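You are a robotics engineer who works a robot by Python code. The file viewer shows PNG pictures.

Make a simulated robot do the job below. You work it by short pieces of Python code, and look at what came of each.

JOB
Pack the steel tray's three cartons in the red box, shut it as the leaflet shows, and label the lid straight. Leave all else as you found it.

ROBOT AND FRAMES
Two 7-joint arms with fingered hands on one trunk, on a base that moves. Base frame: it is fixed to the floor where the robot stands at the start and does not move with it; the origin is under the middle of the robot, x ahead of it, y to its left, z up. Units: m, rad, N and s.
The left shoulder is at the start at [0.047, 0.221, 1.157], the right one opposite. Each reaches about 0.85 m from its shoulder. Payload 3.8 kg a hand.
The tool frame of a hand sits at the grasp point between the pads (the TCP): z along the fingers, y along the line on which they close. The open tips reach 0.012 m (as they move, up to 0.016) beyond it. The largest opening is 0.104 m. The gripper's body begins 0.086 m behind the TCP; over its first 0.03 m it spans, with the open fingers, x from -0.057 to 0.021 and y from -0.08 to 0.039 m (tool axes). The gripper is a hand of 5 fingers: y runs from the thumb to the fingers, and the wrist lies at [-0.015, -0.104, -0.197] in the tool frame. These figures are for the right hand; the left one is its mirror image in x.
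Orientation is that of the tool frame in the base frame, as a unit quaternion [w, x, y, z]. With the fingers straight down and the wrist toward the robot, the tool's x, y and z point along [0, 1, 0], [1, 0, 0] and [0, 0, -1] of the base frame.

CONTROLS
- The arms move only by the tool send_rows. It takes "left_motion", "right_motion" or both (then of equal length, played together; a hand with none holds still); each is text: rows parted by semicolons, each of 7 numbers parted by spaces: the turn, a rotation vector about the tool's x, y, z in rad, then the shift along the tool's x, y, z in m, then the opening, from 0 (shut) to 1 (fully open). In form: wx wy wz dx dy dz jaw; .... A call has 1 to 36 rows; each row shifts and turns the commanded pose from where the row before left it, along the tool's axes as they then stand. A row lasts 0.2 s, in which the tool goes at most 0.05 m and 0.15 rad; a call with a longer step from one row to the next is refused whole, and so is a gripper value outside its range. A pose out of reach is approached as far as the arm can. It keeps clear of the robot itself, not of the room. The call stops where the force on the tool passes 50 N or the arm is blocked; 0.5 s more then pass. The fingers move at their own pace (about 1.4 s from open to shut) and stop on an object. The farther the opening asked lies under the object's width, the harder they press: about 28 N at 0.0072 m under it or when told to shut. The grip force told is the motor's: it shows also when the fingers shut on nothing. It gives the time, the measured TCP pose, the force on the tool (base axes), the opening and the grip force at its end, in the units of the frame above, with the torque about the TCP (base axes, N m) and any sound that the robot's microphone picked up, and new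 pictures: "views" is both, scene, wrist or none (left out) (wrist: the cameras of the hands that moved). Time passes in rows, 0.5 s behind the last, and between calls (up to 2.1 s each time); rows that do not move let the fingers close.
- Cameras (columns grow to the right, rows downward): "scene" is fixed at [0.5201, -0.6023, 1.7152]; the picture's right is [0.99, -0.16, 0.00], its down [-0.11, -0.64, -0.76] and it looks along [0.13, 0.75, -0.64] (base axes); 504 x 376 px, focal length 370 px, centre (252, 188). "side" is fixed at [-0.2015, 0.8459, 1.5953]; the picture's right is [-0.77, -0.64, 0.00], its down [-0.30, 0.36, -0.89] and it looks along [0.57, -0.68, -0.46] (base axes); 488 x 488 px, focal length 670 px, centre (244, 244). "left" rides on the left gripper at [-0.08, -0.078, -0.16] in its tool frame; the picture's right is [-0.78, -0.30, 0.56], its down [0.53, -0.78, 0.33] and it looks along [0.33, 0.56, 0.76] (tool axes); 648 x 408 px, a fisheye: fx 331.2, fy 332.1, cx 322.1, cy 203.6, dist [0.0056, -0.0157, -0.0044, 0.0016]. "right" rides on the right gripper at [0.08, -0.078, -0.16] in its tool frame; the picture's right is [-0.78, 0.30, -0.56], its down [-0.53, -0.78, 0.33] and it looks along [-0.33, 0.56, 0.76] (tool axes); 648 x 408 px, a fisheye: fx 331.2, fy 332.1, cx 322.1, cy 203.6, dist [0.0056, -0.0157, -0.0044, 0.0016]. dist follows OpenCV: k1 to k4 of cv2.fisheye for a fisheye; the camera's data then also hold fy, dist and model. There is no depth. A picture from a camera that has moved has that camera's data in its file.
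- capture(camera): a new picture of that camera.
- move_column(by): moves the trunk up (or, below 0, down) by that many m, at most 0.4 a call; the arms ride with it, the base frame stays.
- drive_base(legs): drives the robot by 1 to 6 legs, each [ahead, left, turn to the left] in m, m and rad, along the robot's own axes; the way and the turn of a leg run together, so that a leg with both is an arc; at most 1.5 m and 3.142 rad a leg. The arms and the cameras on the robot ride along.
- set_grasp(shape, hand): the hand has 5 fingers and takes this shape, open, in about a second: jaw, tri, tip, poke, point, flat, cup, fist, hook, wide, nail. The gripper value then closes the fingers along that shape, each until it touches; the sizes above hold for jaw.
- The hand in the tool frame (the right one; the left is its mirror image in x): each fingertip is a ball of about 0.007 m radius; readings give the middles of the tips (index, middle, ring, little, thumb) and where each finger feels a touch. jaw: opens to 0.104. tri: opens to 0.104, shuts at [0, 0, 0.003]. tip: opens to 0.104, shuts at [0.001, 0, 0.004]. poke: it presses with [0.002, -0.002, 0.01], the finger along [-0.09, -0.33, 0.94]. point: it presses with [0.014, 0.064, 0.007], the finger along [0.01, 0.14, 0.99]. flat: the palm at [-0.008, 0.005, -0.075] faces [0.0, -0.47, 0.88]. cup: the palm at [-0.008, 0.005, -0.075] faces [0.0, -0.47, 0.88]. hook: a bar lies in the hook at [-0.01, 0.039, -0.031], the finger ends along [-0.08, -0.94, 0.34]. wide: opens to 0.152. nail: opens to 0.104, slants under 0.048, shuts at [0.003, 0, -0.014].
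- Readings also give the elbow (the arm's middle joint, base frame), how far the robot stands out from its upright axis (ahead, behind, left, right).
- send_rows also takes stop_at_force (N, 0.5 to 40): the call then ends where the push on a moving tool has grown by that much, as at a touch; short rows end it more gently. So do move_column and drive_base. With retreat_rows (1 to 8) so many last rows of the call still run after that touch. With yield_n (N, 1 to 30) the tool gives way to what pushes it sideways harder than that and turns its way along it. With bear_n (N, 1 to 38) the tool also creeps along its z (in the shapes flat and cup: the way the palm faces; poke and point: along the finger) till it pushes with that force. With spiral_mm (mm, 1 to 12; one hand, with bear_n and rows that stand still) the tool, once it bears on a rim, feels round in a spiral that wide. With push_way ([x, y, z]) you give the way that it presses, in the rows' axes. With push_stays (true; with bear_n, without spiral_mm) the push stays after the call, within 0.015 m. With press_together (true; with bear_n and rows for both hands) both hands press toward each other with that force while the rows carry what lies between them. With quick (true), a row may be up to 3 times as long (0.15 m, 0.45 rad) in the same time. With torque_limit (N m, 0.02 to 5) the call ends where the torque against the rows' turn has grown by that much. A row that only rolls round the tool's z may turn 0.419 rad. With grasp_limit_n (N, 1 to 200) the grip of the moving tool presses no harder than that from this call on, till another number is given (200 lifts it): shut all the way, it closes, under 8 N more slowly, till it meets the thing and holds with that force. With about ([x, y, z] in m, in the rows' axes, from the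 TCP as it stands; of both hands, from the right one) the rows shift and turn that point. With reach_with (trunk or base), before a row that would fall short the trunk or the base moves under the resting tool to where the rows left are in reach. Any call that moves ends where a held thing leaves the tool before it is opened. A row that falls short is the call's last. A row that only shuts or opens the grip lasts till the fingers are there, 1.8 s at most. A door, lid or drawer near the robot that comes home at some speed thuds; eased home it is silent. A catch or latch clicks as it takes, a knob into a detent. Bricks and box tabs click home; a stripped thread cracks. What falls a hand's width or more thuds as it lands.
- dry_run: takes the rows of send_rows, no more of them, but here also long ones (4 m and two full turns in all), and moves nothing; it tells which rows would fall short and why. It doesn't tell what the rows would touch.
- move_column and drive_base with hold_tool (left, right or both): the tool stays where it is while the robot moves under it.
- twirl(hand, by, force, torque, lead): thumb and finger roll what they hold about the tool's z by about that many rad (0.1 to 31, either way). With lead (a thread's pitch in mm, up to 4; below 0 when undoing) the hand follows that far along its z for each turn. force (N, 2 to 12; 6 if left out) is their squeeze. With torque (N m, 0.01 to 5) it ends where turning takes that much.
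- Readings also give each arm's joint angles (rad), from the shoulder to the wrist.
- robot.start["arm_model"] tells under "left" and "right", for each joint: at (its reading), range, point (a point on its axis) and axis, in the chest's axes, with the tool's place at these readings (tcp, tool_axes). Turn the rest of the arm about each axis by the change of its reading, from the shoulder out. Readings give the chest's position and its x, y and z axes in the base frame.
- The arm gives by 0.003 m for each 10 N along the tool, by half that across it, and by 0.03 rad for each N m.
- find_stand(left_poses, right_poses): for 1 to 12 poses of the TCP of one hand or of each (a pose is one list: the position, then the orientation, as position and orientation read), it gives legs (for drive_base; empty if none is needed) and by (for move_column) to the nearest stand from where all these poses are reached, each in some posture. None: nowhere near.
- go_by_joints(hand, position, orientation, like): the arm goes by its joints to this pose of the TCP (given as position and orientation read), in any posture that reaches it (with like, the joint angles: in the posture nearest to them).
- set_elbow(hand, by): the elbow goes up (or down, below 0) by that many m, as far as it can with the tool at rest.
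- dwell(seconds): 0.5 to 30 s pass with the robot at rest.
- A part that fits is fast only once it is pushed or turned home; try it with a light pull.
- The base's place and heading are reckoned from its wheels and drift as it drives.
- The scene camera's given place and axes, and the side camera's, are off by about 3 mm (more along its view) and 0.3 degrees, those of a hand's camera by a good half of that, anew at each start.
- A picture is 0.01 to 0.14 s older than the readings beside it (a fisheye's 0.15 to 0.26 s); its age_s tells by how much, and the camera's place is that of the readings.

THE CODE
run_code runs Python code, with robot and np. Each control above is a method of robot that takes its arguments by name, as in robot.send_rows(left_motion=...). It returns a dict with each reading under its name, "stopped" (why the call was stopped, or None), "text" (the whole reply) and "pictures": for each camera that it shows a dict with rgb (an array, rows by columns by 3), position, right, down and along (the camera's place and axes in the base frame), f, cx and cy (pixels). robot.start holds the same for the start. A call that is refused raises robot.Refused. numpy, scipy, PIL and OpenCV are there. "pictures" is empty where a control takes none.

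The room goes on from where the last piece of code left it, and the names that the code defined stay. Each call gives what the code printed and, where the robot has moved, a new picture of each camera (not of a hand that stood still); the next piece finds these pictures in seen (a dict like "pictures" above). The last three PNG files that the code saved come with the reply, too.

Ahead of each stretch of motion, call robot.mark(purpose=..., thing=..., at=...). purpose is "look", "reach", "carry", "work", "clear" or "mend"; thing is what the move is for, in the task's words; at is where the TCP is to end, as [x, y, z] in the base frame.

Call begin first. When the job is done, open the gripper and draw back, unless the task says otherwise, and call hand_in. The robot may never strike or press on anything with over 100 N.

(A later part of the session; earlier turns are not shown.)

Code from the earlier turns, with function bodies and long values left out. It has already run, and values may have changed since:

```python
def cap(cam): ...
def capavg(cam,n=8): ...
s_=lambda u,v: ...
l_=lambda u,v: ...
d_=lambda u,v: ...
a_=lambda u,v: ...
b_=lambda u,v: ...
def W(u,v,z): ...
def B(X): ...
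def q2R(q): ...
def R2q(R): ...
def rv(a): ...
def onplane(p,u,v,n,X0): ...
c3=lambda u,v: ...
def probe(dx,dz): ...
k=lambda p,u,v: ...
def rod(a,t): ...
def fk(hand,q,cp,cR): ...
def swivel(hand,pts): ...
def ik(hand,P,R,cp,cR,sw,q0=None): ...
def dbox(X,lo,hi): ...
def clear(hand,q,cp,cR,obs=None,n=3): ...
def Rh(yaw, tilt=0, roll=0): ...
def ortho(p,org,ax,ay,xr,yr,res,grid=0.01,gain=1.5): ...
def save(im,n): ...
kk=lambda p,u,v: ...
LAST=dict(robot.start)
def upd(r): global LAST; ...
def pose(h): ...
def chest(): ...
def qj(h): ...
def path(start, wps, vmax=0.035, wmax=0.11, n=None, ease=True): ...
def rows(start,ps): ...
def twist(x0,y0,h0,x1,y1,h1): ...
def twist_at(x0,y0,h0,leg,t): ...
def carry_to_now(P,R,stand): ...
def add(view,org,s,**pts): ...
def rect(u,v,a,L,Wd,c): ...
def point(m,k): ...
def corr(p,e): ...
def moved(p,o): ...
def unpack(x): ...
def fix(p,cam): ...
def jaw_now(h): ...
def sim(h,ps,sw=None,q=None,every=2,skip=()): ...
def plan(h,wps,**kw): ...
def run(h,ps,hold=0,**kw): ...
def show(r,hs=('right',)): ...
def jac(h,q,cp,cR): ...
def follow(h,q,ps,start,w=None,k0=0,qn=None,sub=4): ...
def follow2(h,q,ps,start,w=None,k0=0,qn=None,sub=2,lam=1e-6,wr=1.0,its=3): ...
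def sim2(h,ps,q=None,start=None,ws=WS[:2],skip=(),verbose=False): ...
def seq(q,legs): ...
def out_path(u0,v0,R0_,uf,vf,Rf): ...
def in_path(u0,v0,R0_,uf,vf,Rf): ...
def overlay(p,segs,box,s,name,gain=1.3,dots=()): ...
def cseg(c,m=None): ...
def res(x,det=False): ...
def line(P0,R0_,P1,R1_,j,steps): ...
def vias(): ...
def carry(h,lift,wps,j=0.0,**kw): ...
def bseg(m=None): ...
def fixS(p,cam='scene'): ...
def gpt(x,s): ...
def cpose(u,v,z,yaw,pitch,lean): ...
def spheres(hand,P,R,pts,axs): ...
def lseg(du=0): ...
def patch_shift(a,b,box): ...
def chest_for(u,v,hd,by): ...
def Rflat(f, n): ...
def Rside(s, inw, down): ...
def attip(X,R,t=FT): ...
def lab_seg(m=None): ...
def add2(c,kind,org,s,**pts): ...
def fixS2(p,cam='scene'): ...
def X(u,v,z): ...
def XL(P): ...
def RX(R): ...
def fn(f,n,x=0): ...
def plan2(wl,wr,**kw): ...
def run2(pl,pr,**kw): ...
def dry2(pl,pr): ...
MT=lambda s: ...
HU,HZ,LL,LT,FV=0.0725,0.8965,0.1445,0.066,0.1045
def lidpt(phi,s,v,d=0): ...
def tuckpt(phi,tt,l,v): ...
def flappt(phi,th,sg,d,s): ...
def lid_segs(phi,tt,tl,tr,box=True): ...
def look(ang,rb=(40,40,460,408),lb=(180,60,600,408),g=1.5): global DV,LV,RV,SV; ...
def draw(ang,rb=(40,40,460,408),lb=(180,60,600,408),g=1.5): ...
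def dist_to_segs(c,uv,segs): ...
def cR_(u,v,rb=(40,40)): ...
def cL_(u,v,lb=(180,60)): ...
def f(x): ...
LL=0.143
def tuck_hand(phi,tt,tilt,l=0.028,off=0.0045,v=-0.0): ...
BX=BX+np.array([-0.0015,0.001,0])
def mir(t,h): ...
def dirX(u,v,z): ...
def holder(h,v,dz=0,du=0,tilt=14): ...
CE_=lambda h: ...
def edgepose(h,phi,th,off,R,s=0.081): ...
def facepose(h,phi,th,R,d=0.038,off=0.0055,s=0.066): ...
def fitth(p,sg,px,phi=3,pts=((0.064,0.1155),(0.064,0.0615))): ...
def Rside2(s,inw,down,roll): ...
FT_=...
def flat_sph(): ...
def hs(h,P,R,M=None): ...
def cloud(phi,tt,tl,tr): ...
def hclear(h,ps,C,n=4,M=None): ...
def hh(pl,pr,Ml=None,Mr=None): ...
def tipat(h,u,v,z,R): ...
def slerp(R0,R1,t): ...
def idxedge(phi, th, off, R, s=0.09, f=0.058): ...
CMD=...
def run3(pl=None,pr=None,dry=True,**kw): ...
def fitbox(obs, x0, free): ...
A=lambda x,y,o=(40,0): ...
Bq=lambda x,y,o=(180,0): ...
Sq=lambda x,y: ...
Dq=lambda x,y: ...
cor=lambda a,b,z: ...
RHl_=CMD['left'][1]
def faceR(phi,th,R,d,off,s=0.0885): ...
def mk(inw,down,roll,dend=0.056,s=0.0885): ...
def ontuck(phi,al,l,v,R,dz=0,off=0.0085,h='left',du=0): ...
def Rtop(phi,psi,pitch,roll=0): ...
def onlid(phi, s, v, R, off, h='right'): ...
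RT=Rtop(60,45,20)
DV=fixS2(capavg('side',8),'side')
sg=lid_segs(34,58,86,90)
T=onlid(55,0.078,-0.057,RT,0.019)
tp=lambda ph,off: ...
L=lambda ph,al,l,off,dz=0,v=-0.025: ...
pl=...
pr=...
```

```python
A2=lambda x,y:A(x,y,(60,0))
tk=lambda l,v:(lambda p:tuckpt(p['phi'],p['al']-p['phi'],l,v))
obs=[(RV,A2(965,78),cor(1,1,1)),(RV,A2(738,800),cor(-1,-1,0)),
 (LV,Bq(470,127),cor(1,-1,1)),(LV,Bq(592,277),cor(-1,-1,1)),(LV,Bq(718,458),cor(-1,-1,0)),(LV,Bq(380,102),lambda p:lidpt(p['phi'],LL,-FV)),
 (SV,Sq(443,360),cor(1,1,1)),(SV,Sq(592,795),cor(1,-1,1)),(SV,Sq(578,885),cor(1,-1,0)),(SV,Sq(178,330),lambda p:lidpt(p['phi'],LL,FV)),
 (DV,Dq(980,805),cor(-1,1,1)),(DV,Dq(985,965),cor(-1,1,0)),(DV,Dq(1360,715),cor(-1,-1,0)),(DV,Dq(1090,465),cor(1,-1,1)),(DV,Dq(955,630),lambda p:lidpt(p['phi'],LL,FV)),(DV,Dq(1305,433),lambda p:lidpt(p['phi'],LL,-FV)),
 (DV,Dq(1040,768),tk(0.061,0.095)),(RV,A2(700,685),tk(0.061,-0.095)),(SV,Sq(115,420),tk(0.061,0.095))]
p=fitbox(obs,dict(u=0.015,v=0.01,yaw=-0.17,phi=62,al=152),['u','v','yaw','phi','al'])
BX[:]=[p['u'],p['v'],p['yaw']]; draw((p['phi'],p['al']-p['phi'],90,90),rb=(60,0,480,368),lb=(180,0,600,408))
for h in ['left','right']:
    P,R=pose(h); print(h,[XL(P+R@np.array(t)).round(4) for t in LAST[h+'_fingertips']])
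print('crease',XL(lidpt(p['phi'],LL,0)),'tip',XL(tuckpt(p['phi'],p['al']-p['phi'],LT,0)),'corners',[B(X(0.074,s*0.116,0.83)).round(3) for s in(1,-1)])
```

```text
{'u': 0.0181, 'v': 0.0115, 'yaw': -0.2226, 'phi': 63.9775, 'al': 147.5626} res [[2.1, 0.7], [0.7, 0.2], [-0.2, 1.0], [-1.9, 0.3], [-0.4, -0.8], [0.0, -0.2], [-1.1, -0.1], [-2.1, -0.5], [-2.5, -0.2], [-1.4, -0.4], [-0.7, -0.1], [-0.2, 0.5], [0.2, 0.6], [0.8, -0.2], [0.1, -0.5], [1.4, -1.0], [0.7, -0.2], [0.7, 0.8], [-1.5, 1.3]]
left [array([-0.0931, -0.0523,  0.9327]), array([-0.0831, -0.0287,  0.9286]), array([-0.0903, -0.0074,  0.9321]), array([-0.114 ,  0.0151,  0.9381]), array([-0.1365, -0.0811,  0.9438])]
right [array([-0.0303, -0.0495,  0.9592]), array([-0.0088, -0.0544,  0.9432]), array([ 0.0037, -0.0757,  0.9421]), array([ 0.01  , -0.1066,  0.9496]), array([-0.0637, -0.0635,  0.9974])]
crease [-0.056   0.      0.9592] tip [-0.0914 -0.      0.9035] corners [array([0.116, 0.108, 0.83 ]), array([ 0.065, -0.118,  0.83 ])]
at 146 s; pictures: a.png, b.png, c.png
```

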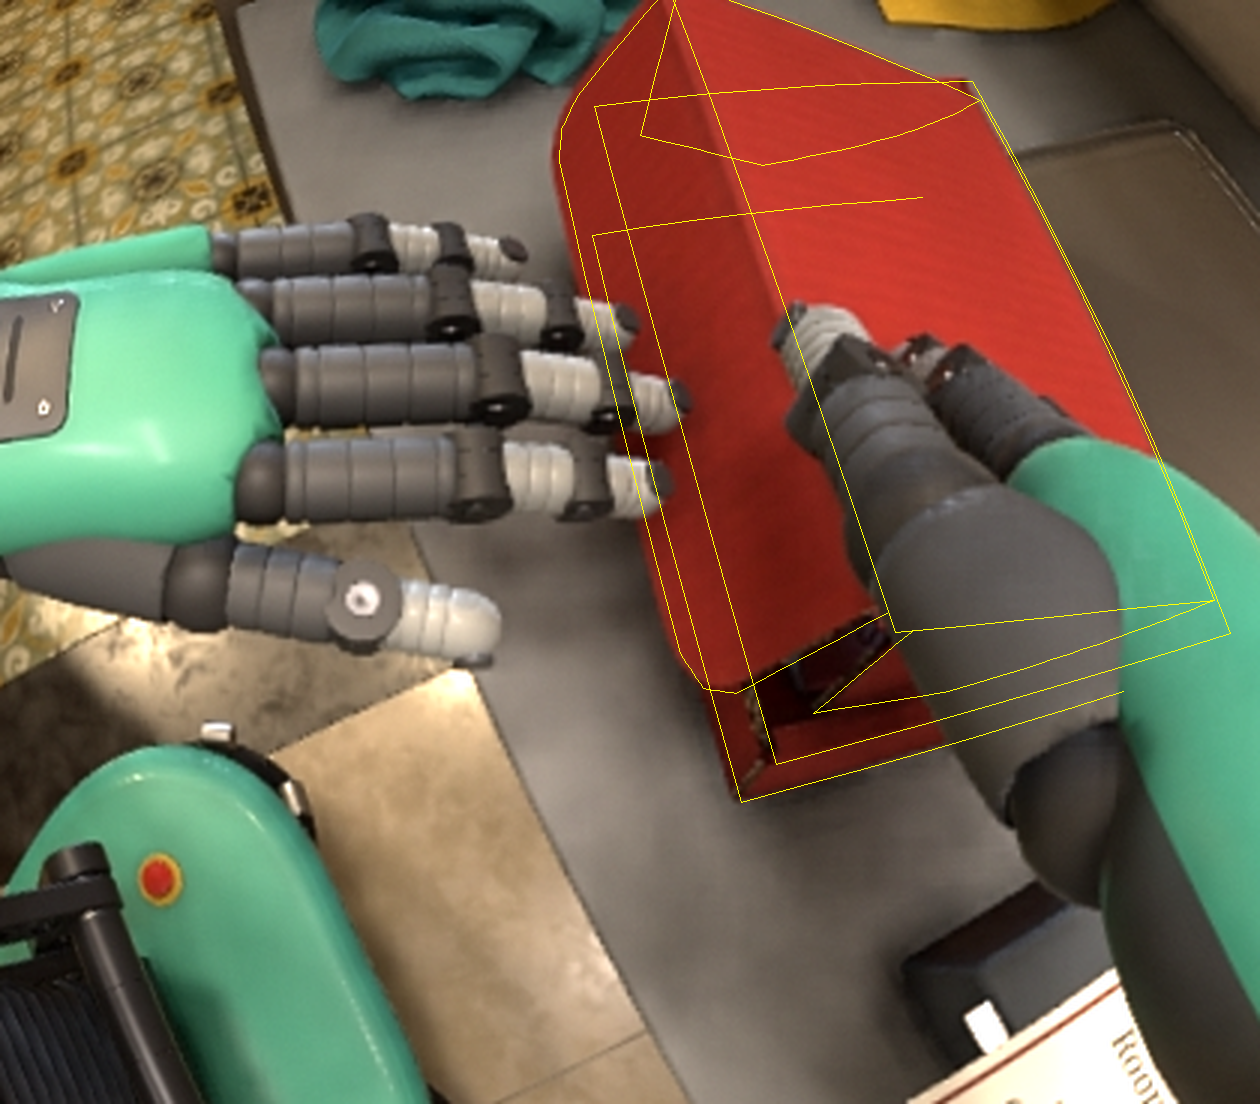

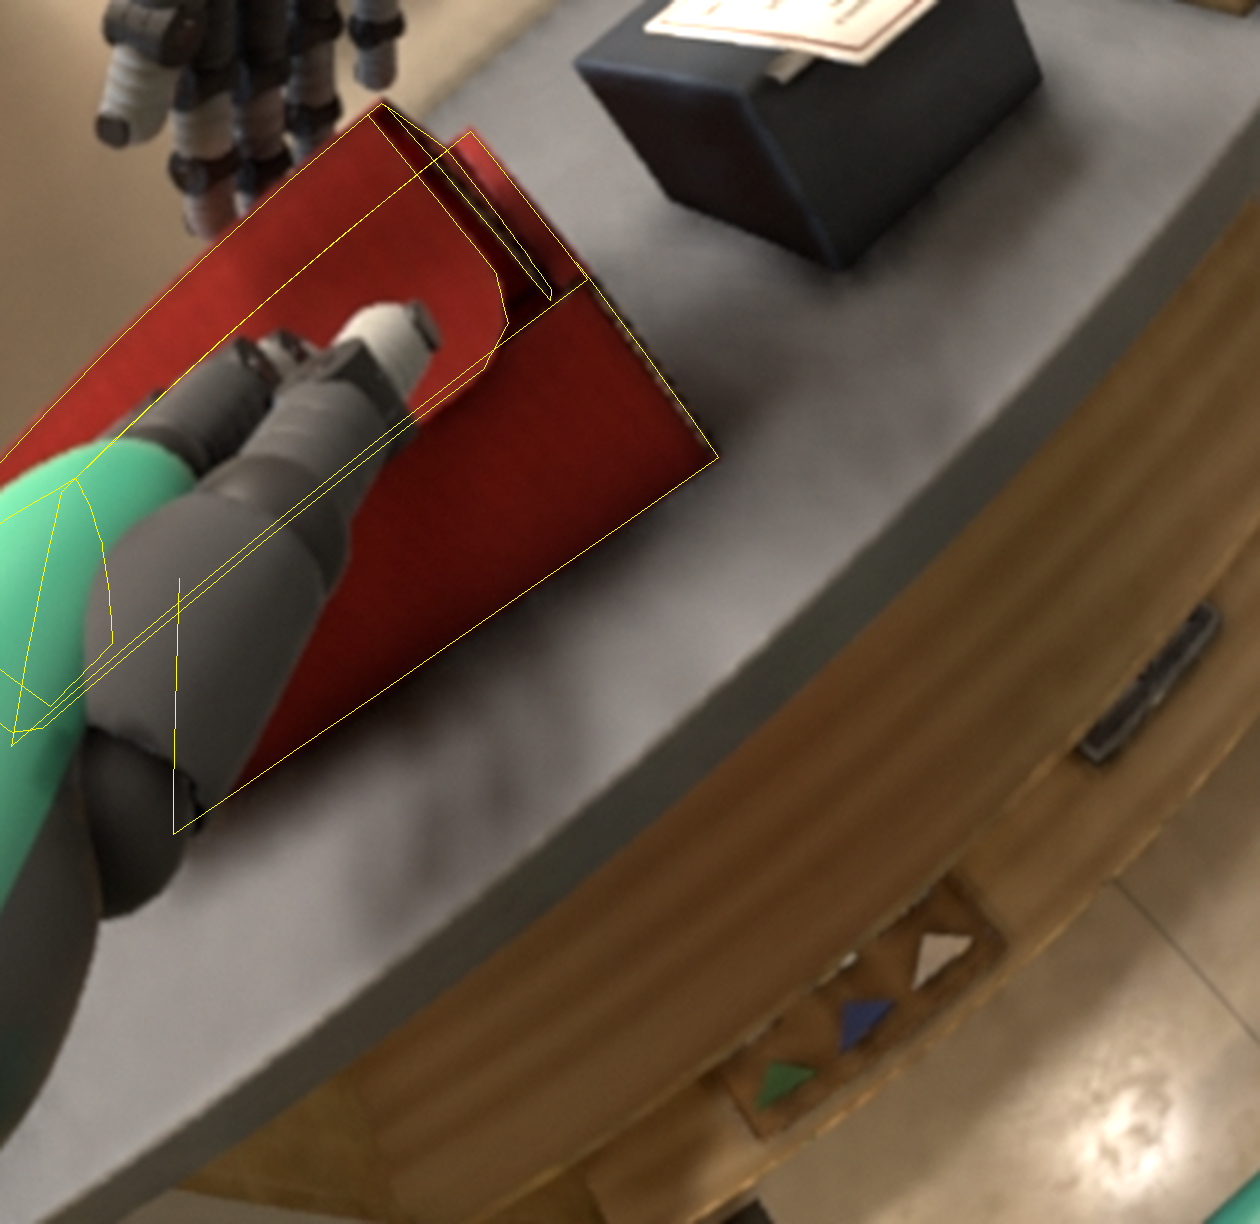

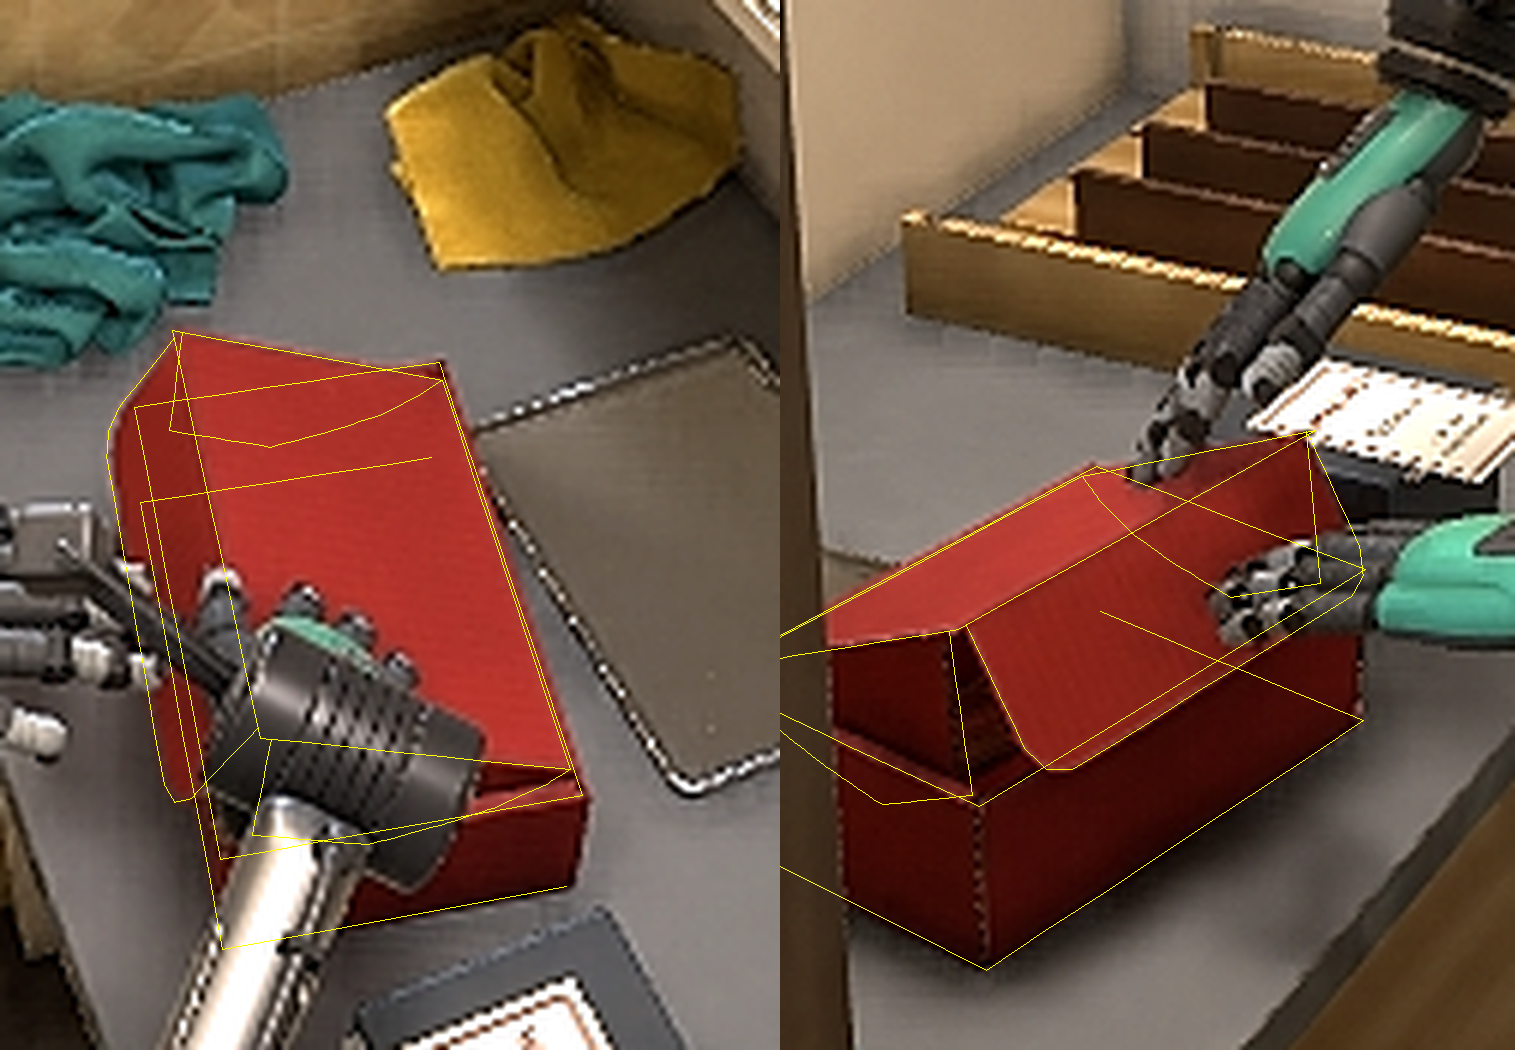

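```python
n_=lidpt(64,0,0,-1)-lidpt(64,0,0,0); print('cmd off right',[round((CMD['right'][0]+RT@t-lidpt(64,0,0))@n_,4) for t in FT_])
L=lambda ph,al,l,off,dz=0,v=-0.029:ontuck(ph,al,l,v,RHl_,dz,off=off,du=0.0015)
print(XL(CMD['left'][0]),XL(L(64,147.6,0.040,0.0045)[0]))
tp=lambda ph,off,s=0.04,v=-0.03:onlid(ph,s,v,RT,off)
pl=[L(63.5,143,0.0405,0.005),L(62,133,0.042,0.005),L(60.5,125,0.043,0.005),L(59.5,122,0.0435,0.005)]+[L(59.5,122,0.0435,0.005)]*5
pr=[tp(63.5,0.002,0.093,-0.053),tp(62,0.003,0.093,-0.053),tp(60.5,0.005,0.093,-0.053),tp(59.5,0.013,0.09,-0.052),tp(59.5,0.018,0.068,-0.042),tp(59.5,0.014,0.045,-0.032),tp(59.5,0.006),tp(59.5,0.0),tp(59.5,-0.002)]
print(XL(CMD['right'][0]),XL(pr[0][0]))
print([(round((pr[-1][0]+RT@t-lidpt(59.5,0,0))@(lidpt(59.5,1,0)-lidpt(59.5,0,0)),3),XL(pr[-1][0]+RT@t)[1].round(3),round((pr[-1][0]+RT@t-lidpt(59.5,0,0))@(lidpt(59.5,0,0,-1)-lidpt(59.5,0,0)),4)) for t in FT_])
print(hh(pl,pr),hh([L(59,175,0.036,0.004)],[tp(59,-0.006)]))
robot.mark(purpose='mend',thing='hold on the lid of the red box',at=[float(x) for x in pr[-1][0]])
r=run3(pl,pr)
look((59.5,62,90,90),rb=(60,0,480,368),lb=(180,0,600,408))
```

```text
cmd off right [np.float64(0.0094), np.float64(0.0042), np.float64(0.0079), np.float64(0.0186), np.float64(0.0301)]
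[-0.1768 -0.0389  0.8836] [-0.1776 -0.0386  0.8833]
[-0.0872 -0.1274  0.9517] [-0.0869 -0.1279  0.95  ]
[(np.float64(0.064), np.float64(-0.023), np.float64(0.0013)), (np.float64(0.04), np.float64(-0.03), np.float64(-0.002)), (np.float64(0.028), np.float64(-0.051), np.float64(0.0026)), (np.float64(0.026), np.float64(-0.082), np.float64(0.0135)), (np.float64(0.113), np.float64(-0.038), np.float64(0.0182))]
(0.046, 'middle', 'index', 0) (0.035, 'middle', 'thumb', 0)
t 147.8 stopped None
  | left joints allow a turn about the tool's z of: [4.363, -1.571]
  | right joints allow a turn about the tool's z of: [2.094, -0.873]
left B [-0.1743  0.0169  0.9075] F [ 0.6 -0.  -1.1] gap 0.0959 grip 0.0 sw 43 elbow [-0.466  0.354  1.014] q [ 0.35  0.64 -0.95  2.24 -0.06 -1.26  0.92]
   clear [(0.062, 'front', 'fing'), (0.09, 'sideL', 'fing'), (0.108, 'table', 'fing')]
right B [-0.0434 -0.0838  0.9258] F [-0.3 -0.9  2.7] gap 0.0001 grip 0.0 sw 65 elbow [-0.317 -0.364  1.12 ] q [ 1.09  0.51 -1.09  1.27  1.42 -1.2   0.02]
   clear [(0.022, 'flap', 'palm'), (0.022, 'flap2', 'palm'), (0.024, 'lid', 'palm')]
    {'right_touch': [[0.0121, 0.0957, -0.018], [-0.0101, 0.1083, -0.0169], None, None, None]}
   err [array([-0.0018,  0.0018,  0.0018]), array([ 0.0008, -0.0018,  0.0005])]
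at 148 s; pictures: scene, right, left, side, a.png, b.png, c.png
```

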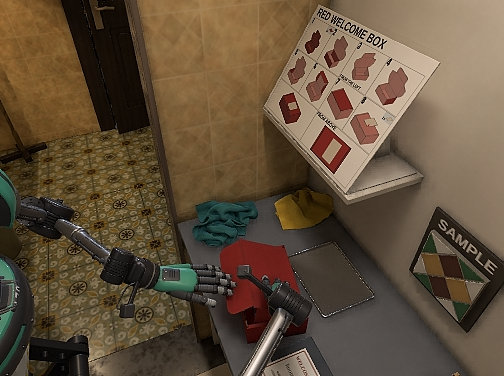

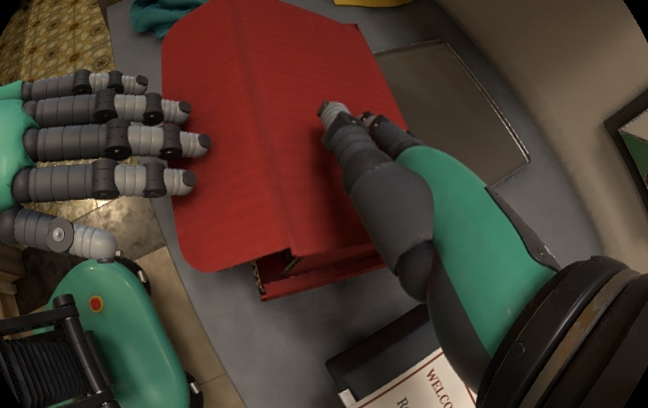

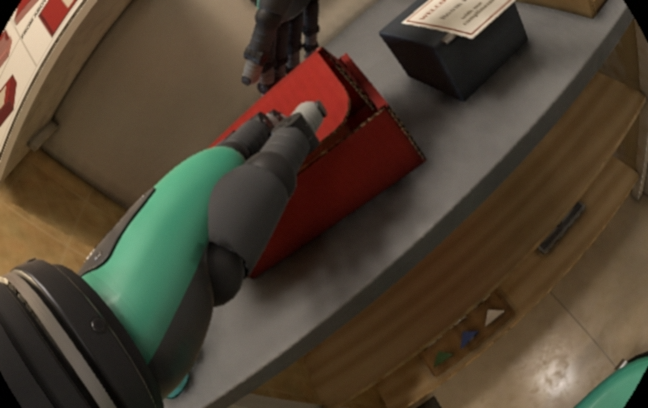

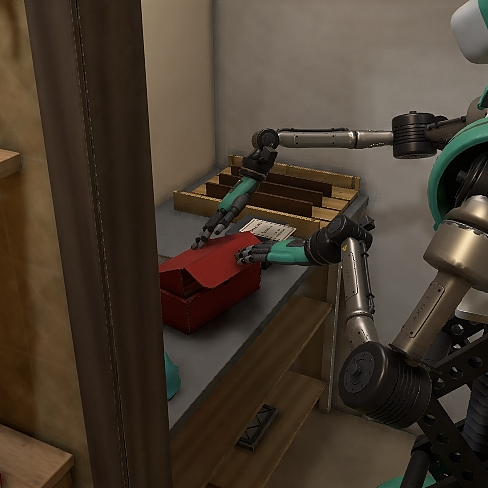

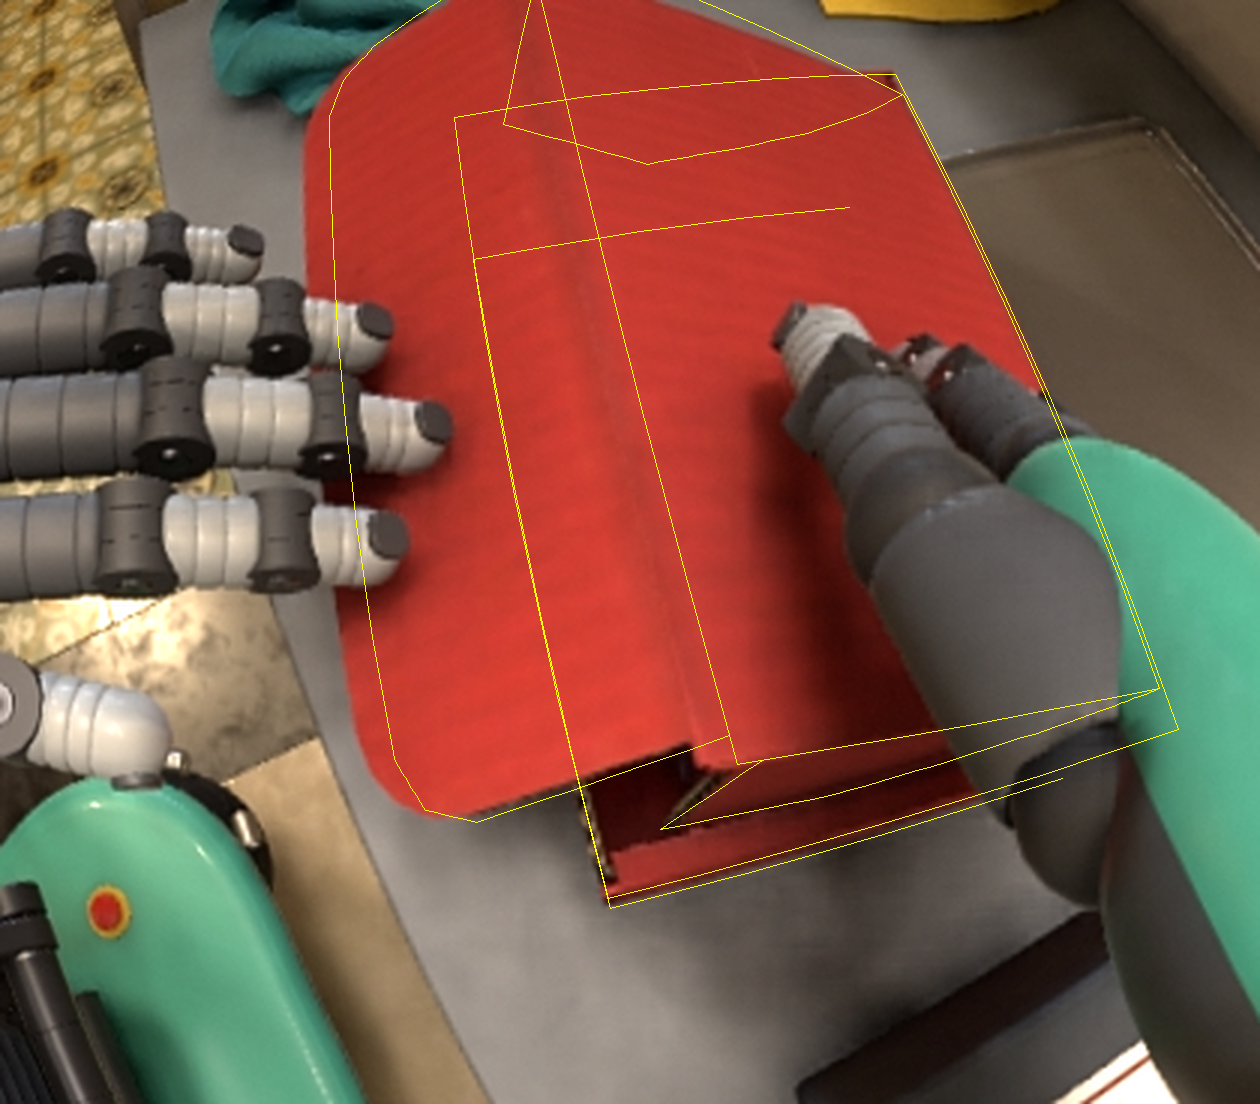

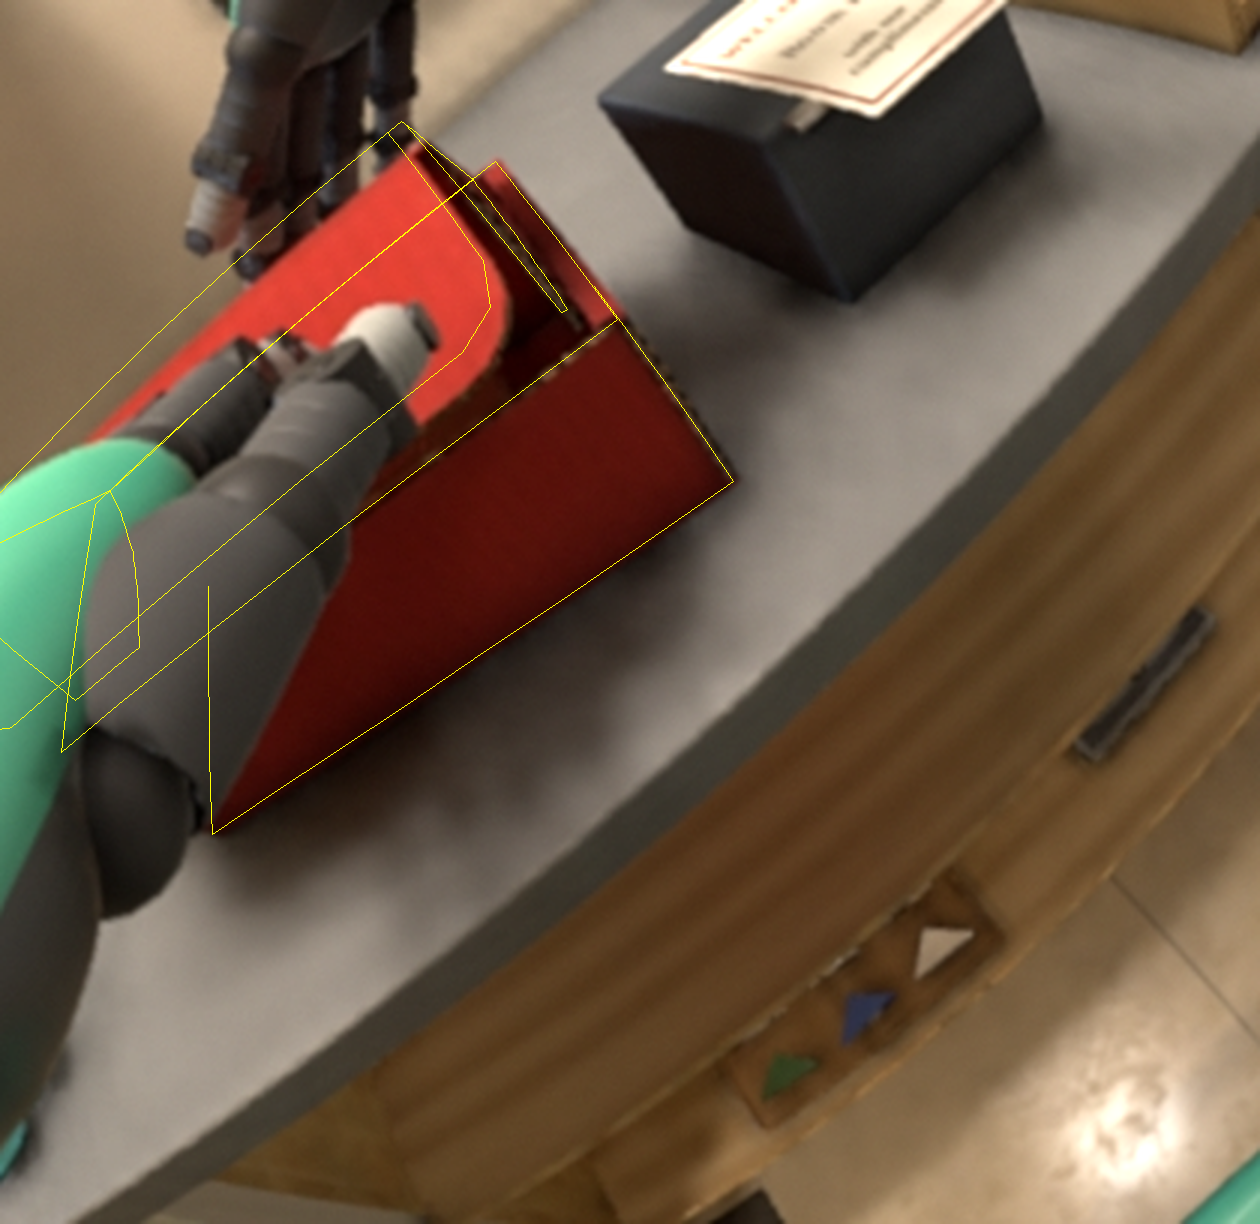

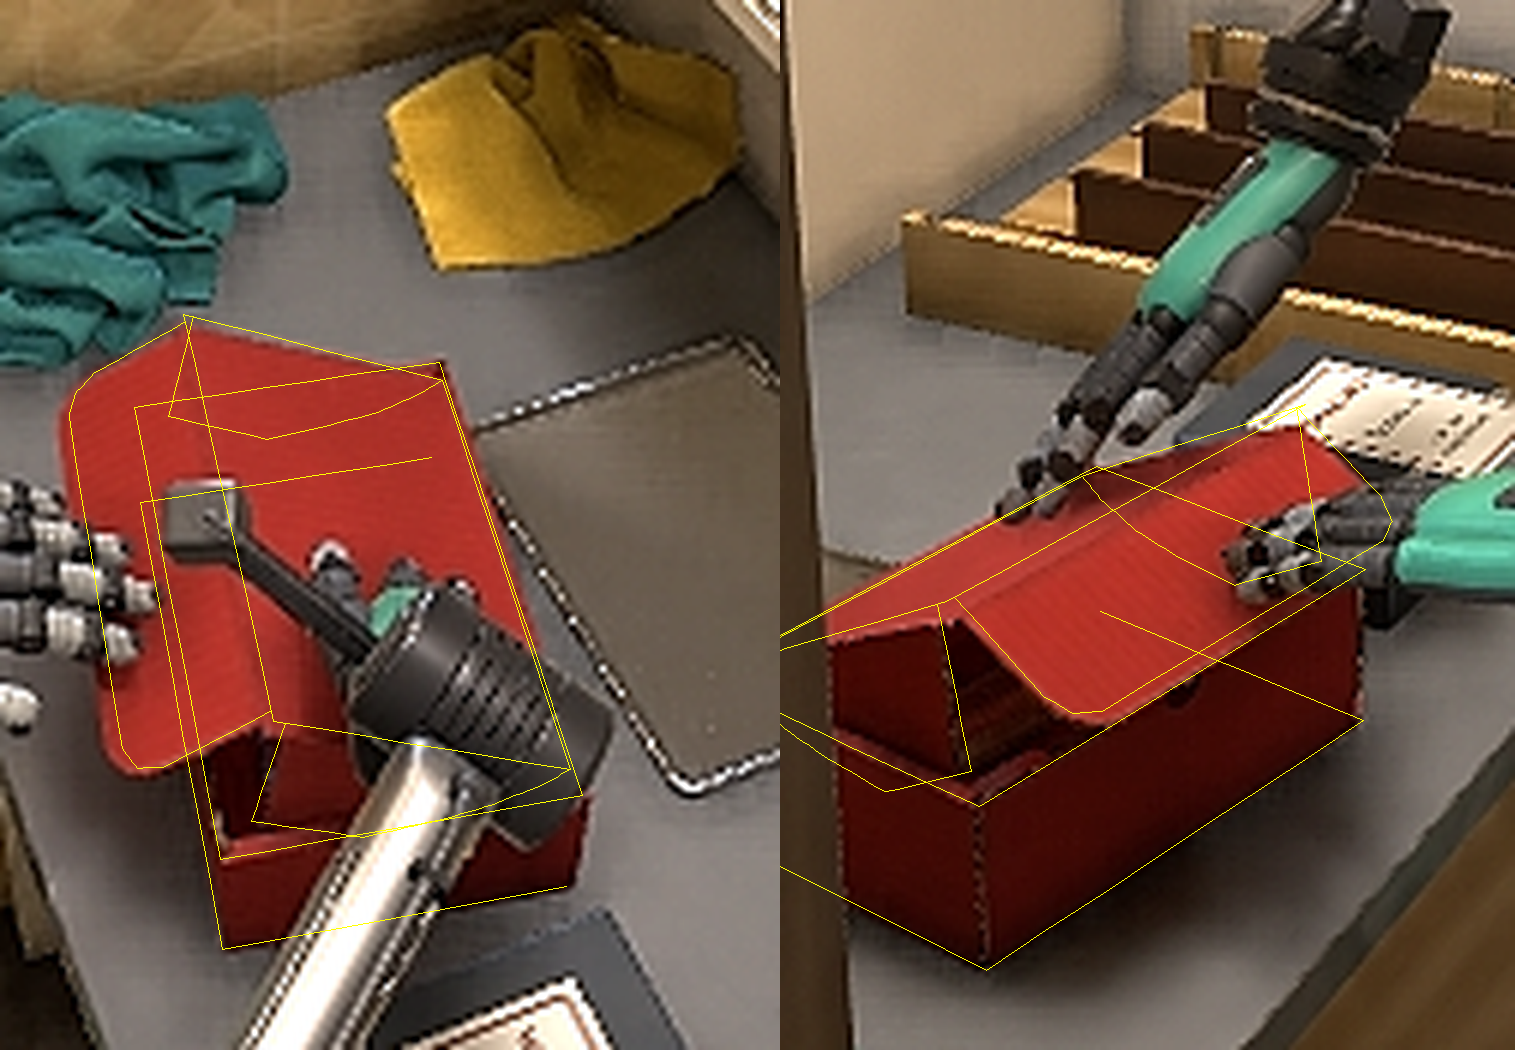

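```python
r=robot.dwell(seconds=0.6); show(r,('left','right'))
P,R=pose('right'); print(LAST['right_fingertips'])
for ph in(63,64): 
    n_=lidpt(ph,0,0,-1)-lidpt(ph,0,0,0); print(ph,'meas',[round((P+R@np.array(t)-lidpt(ph,0,0))@n_,4) for t in LAST['right_fingertips']],'cmd',[round((CMD['right'][0]+RT@t-lidpt(ph,0,0))@n_,4) for t in FT_])
print(r['right_moment'],r['left_moment'])
draw((63.5,54,90,90),rb=(60,0,480,368),lb=(180,0,600,408))
```

```text
t 148.4 stopped None
left B [-0.1739  0.017   0.9077] F [0.1 0.1 0.3] gap 0.0959 grip 0.0 sw 43 elbow [-0.467  0.352  1.012] q [ 0.36  0.64 -0.95  2.24 -0.06 -1.26  0.92]
   clear [(0.062, 'front', 'fing'), (0.09, 'sideL', 'fing'), (0.109, 'table', 'fing')]
    {'left_mean force': [0.04, 0.12, -0.08]}
right B [-0.0434 -0.0828  0.926 ] F [2.  0.1 2.8] gap 0.0001 grip 0.0 sw 65 elbow [-0.317 -0.364  1.12 ] q [ 1.09  0.51 -1.09  1.27  1.42 -1.2   0.02]
   clear [(0.022, 'flap', 'palm'), (0.022, 'flap2', 'palm'), (0.024, 'lid', 'palm')]
    {'right_mean force': [1.05, -0.13, 3.5], 'right_touch': [None, [-0.0098, 0.1071, -0.0156], None, None, None]}
[[0.0121, 0.0955, -0.0251], [-0.0103, 0.107, -0.022], [-0.0336, 0.098, -0.0249], [-0.0546, 0.0758, -0.0358], [0.0406, 0.0561, -0.047]]
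63 meas [np.float64(0.0075), np.float64(0.0054), np.float64(0.0079), np.float64(0.0173), np.float64(0.0262)] cmd [np.float64(0.0052), np.float64(0.0004), np.float64(0.0043), np.float64(0.0151), np.float64(0.0251)]
64 meas [np.float64(0.0086), np.float64(0.0061), np.float64(0.0083), np.float64(0.0177), np.float64(0.0282)] cmd [np.float64(0.0063), np.float64(0.0011), np.float64(0.0048), np.float64(0.0155), np.float64(0.027)]
[0.22, -0.28, -0.1] [0.02, -0.06, 0.0]
at 148 s; pictures: scene, side, a.png, b.png, c.png
```

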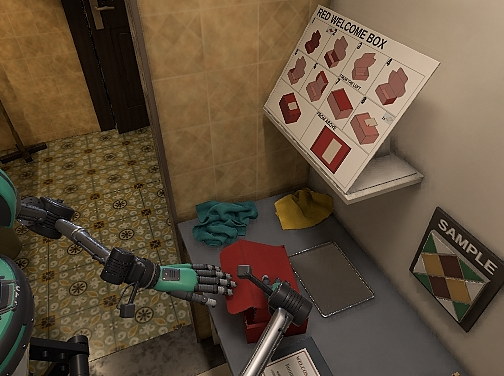

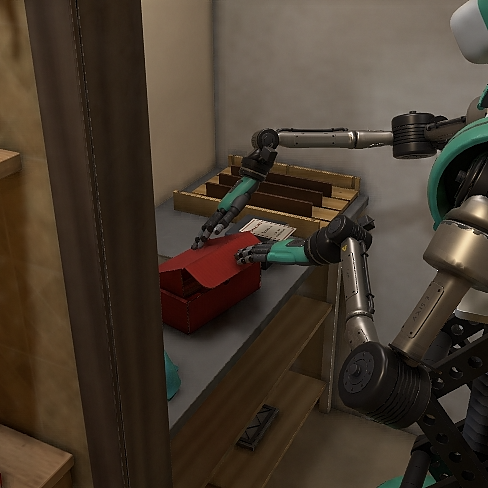

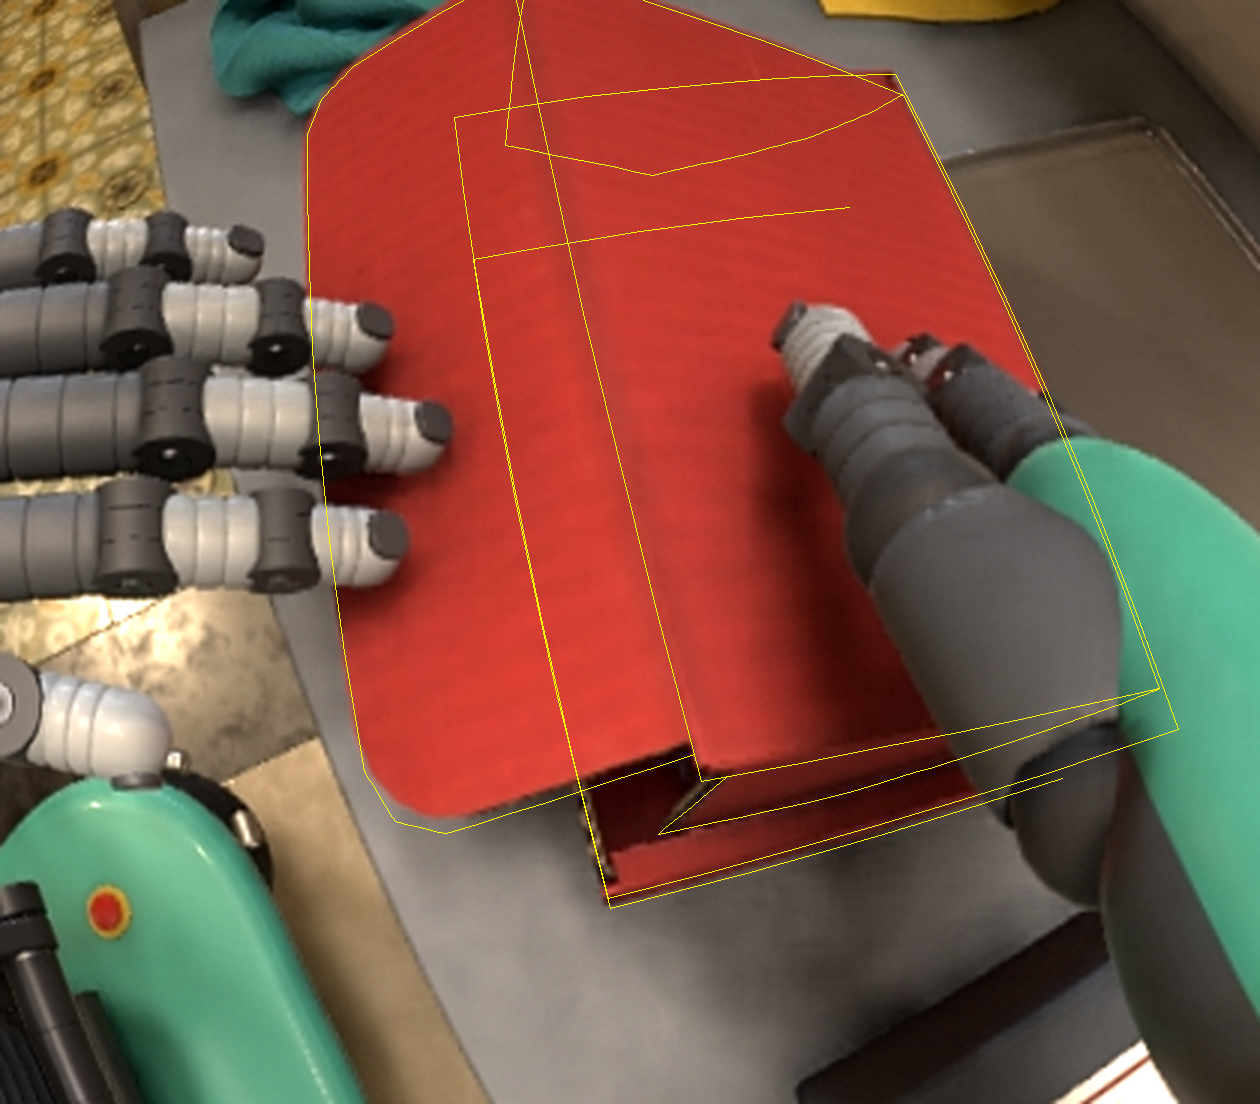

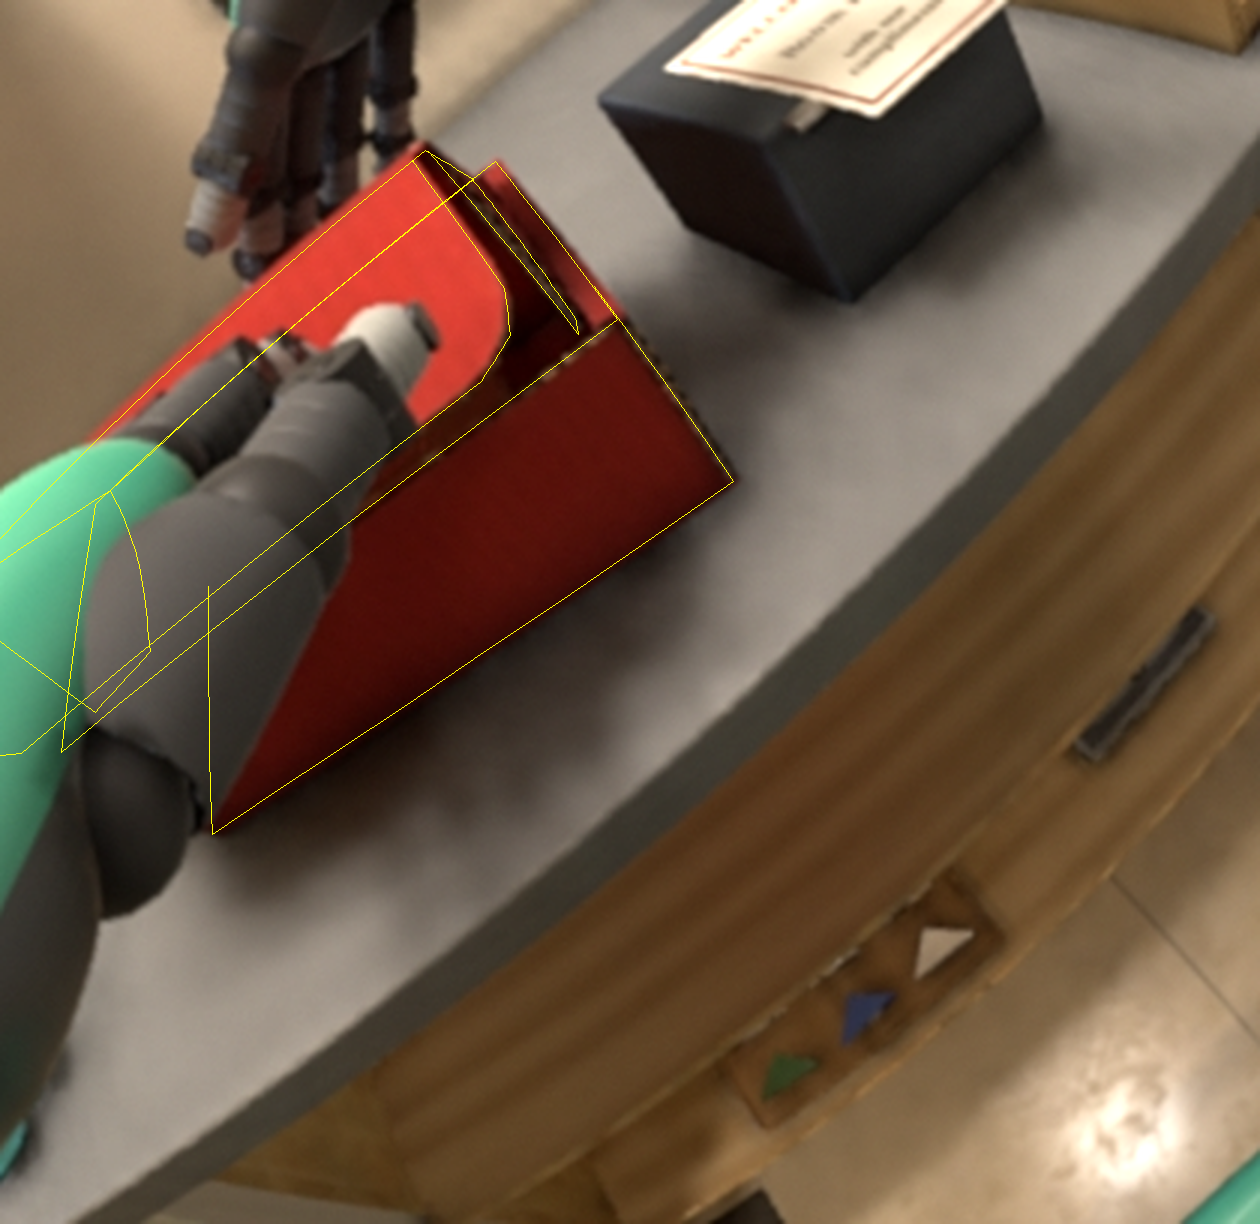

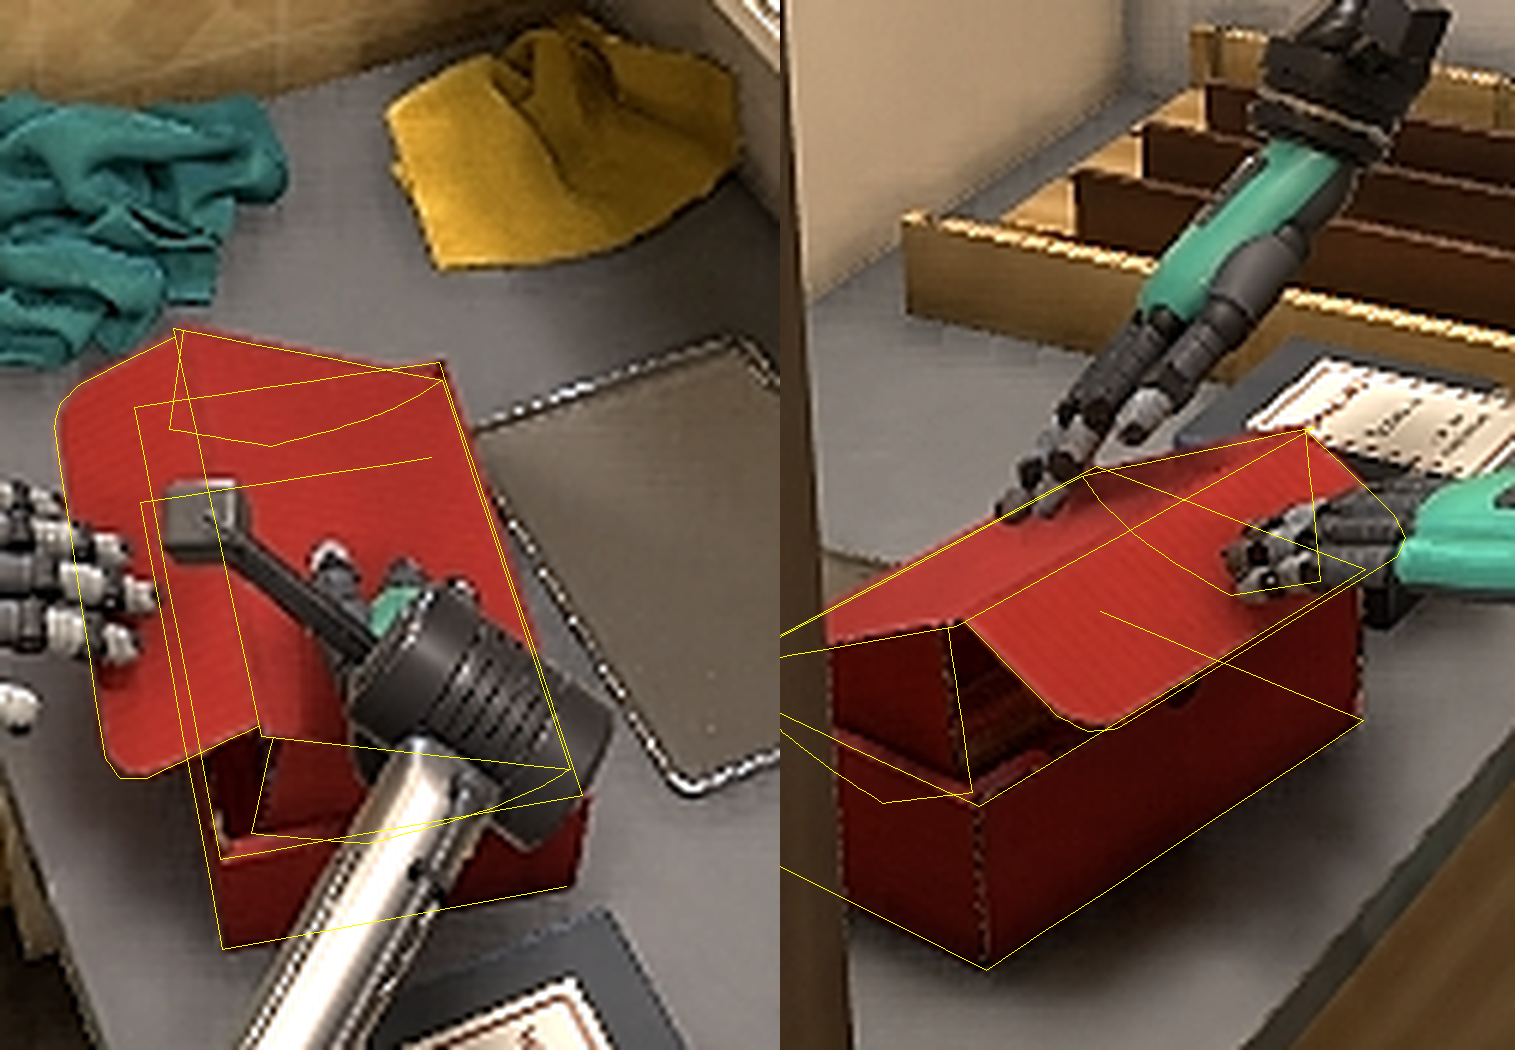

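```python
pl=[L(60,114,0.049,0.014),L(57,111,0.055,0.013),L(57,113,0.056,0.0065),L(57,124,0.055,0.0052),L(57,136,0.053,0.0048),L(57,147,0.0515,0.0045),L(57,154,0.0505,0.0045)]
pr=[tp(60,0.001),tp(57,0.001),tp(57,0.0012),tp(57,0.002),tp(57,0.001),tp(57,-0.0005),tp(57,-0.0013)]
robot.mark(purpose='work',thing='tuck flap of the red box',at=[float(x) for x in pl[-1][0]])
r=run3(pl,pr)
look((57,97,90,90),rb=(60,0,480,368),lb=(180,0,600,408))
for h in ['left','right']:
    P,R=pose(h); print(h,[XL(P+R@np.array(t)).round(4) for t in LAST[h+'_fingertips']])
```

```text
t 150.3 stopped None
  | left joints allow a turn about the tool's z of: [4.363, -1.571]
  | right joints allow a turn about the tool's z of: [2.094, -0.873]
left B [-0.159   0.0116  0.8874] F [-3.4  0.2  0.1] gap 0.0959 grip 0.0 sw 43 elbow [-0.462  0.347  1.012] q [ 0.37  0.61 -0.96  2.15 -0.08 -1.19  0.93]
   clear [(0.037, 'front', 'fing'), (0.071, 'sideL', 'fing'), (0.09, 'table', 'fing')]
    {'left_touch': [None, [0.0098, 0.1118, -0.016], None, None, None]}
right B [-0.0427 -0.085   0.9292] F [ 1.4 -1.8  3.6] gap 0.0001 grip 0.1 sw 64 elbow [-0.318 -0.362  1.123] q [ 1.1   0.51 -1.08  1.26  1.42 -1.2   0.03]
   clear [(0.019, 'flap', 'palm'), (0.019, 'flap2', 'palm'), (0.021, 'lid', 'palm')]
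    {'right_touch': [None, [-0.0131, 0.1064, -0.0152], None, None, None]}
   err [array([-0.0028,  0.0002,  0.001 ]), array([ 0.0002, -0.0027,  0.0018])]
left [array([-0.086 , -0.0529,  0.9361]), array([-0.0766, -0.0294,  0.9307]), array([-0.0832, -0.0079,  0.9355]), array([-0.1068,  0.0146,  0.9415]), array([-0.1296, -0.0815,  0.9471])]
right [array([ 0.0195, -0.0266,  0.9354]), array([ 0.0417, -0.0328,  0.9191]), array([ 0.053 , -0.053 ,  0.9186]), array([ 0.0592, -0.084 ,  0.9261]), array([-0.0144, -0.0408,  0.9739])]
at 150 s; pictures: scene, left, side, a.png, b.png, c.png
```

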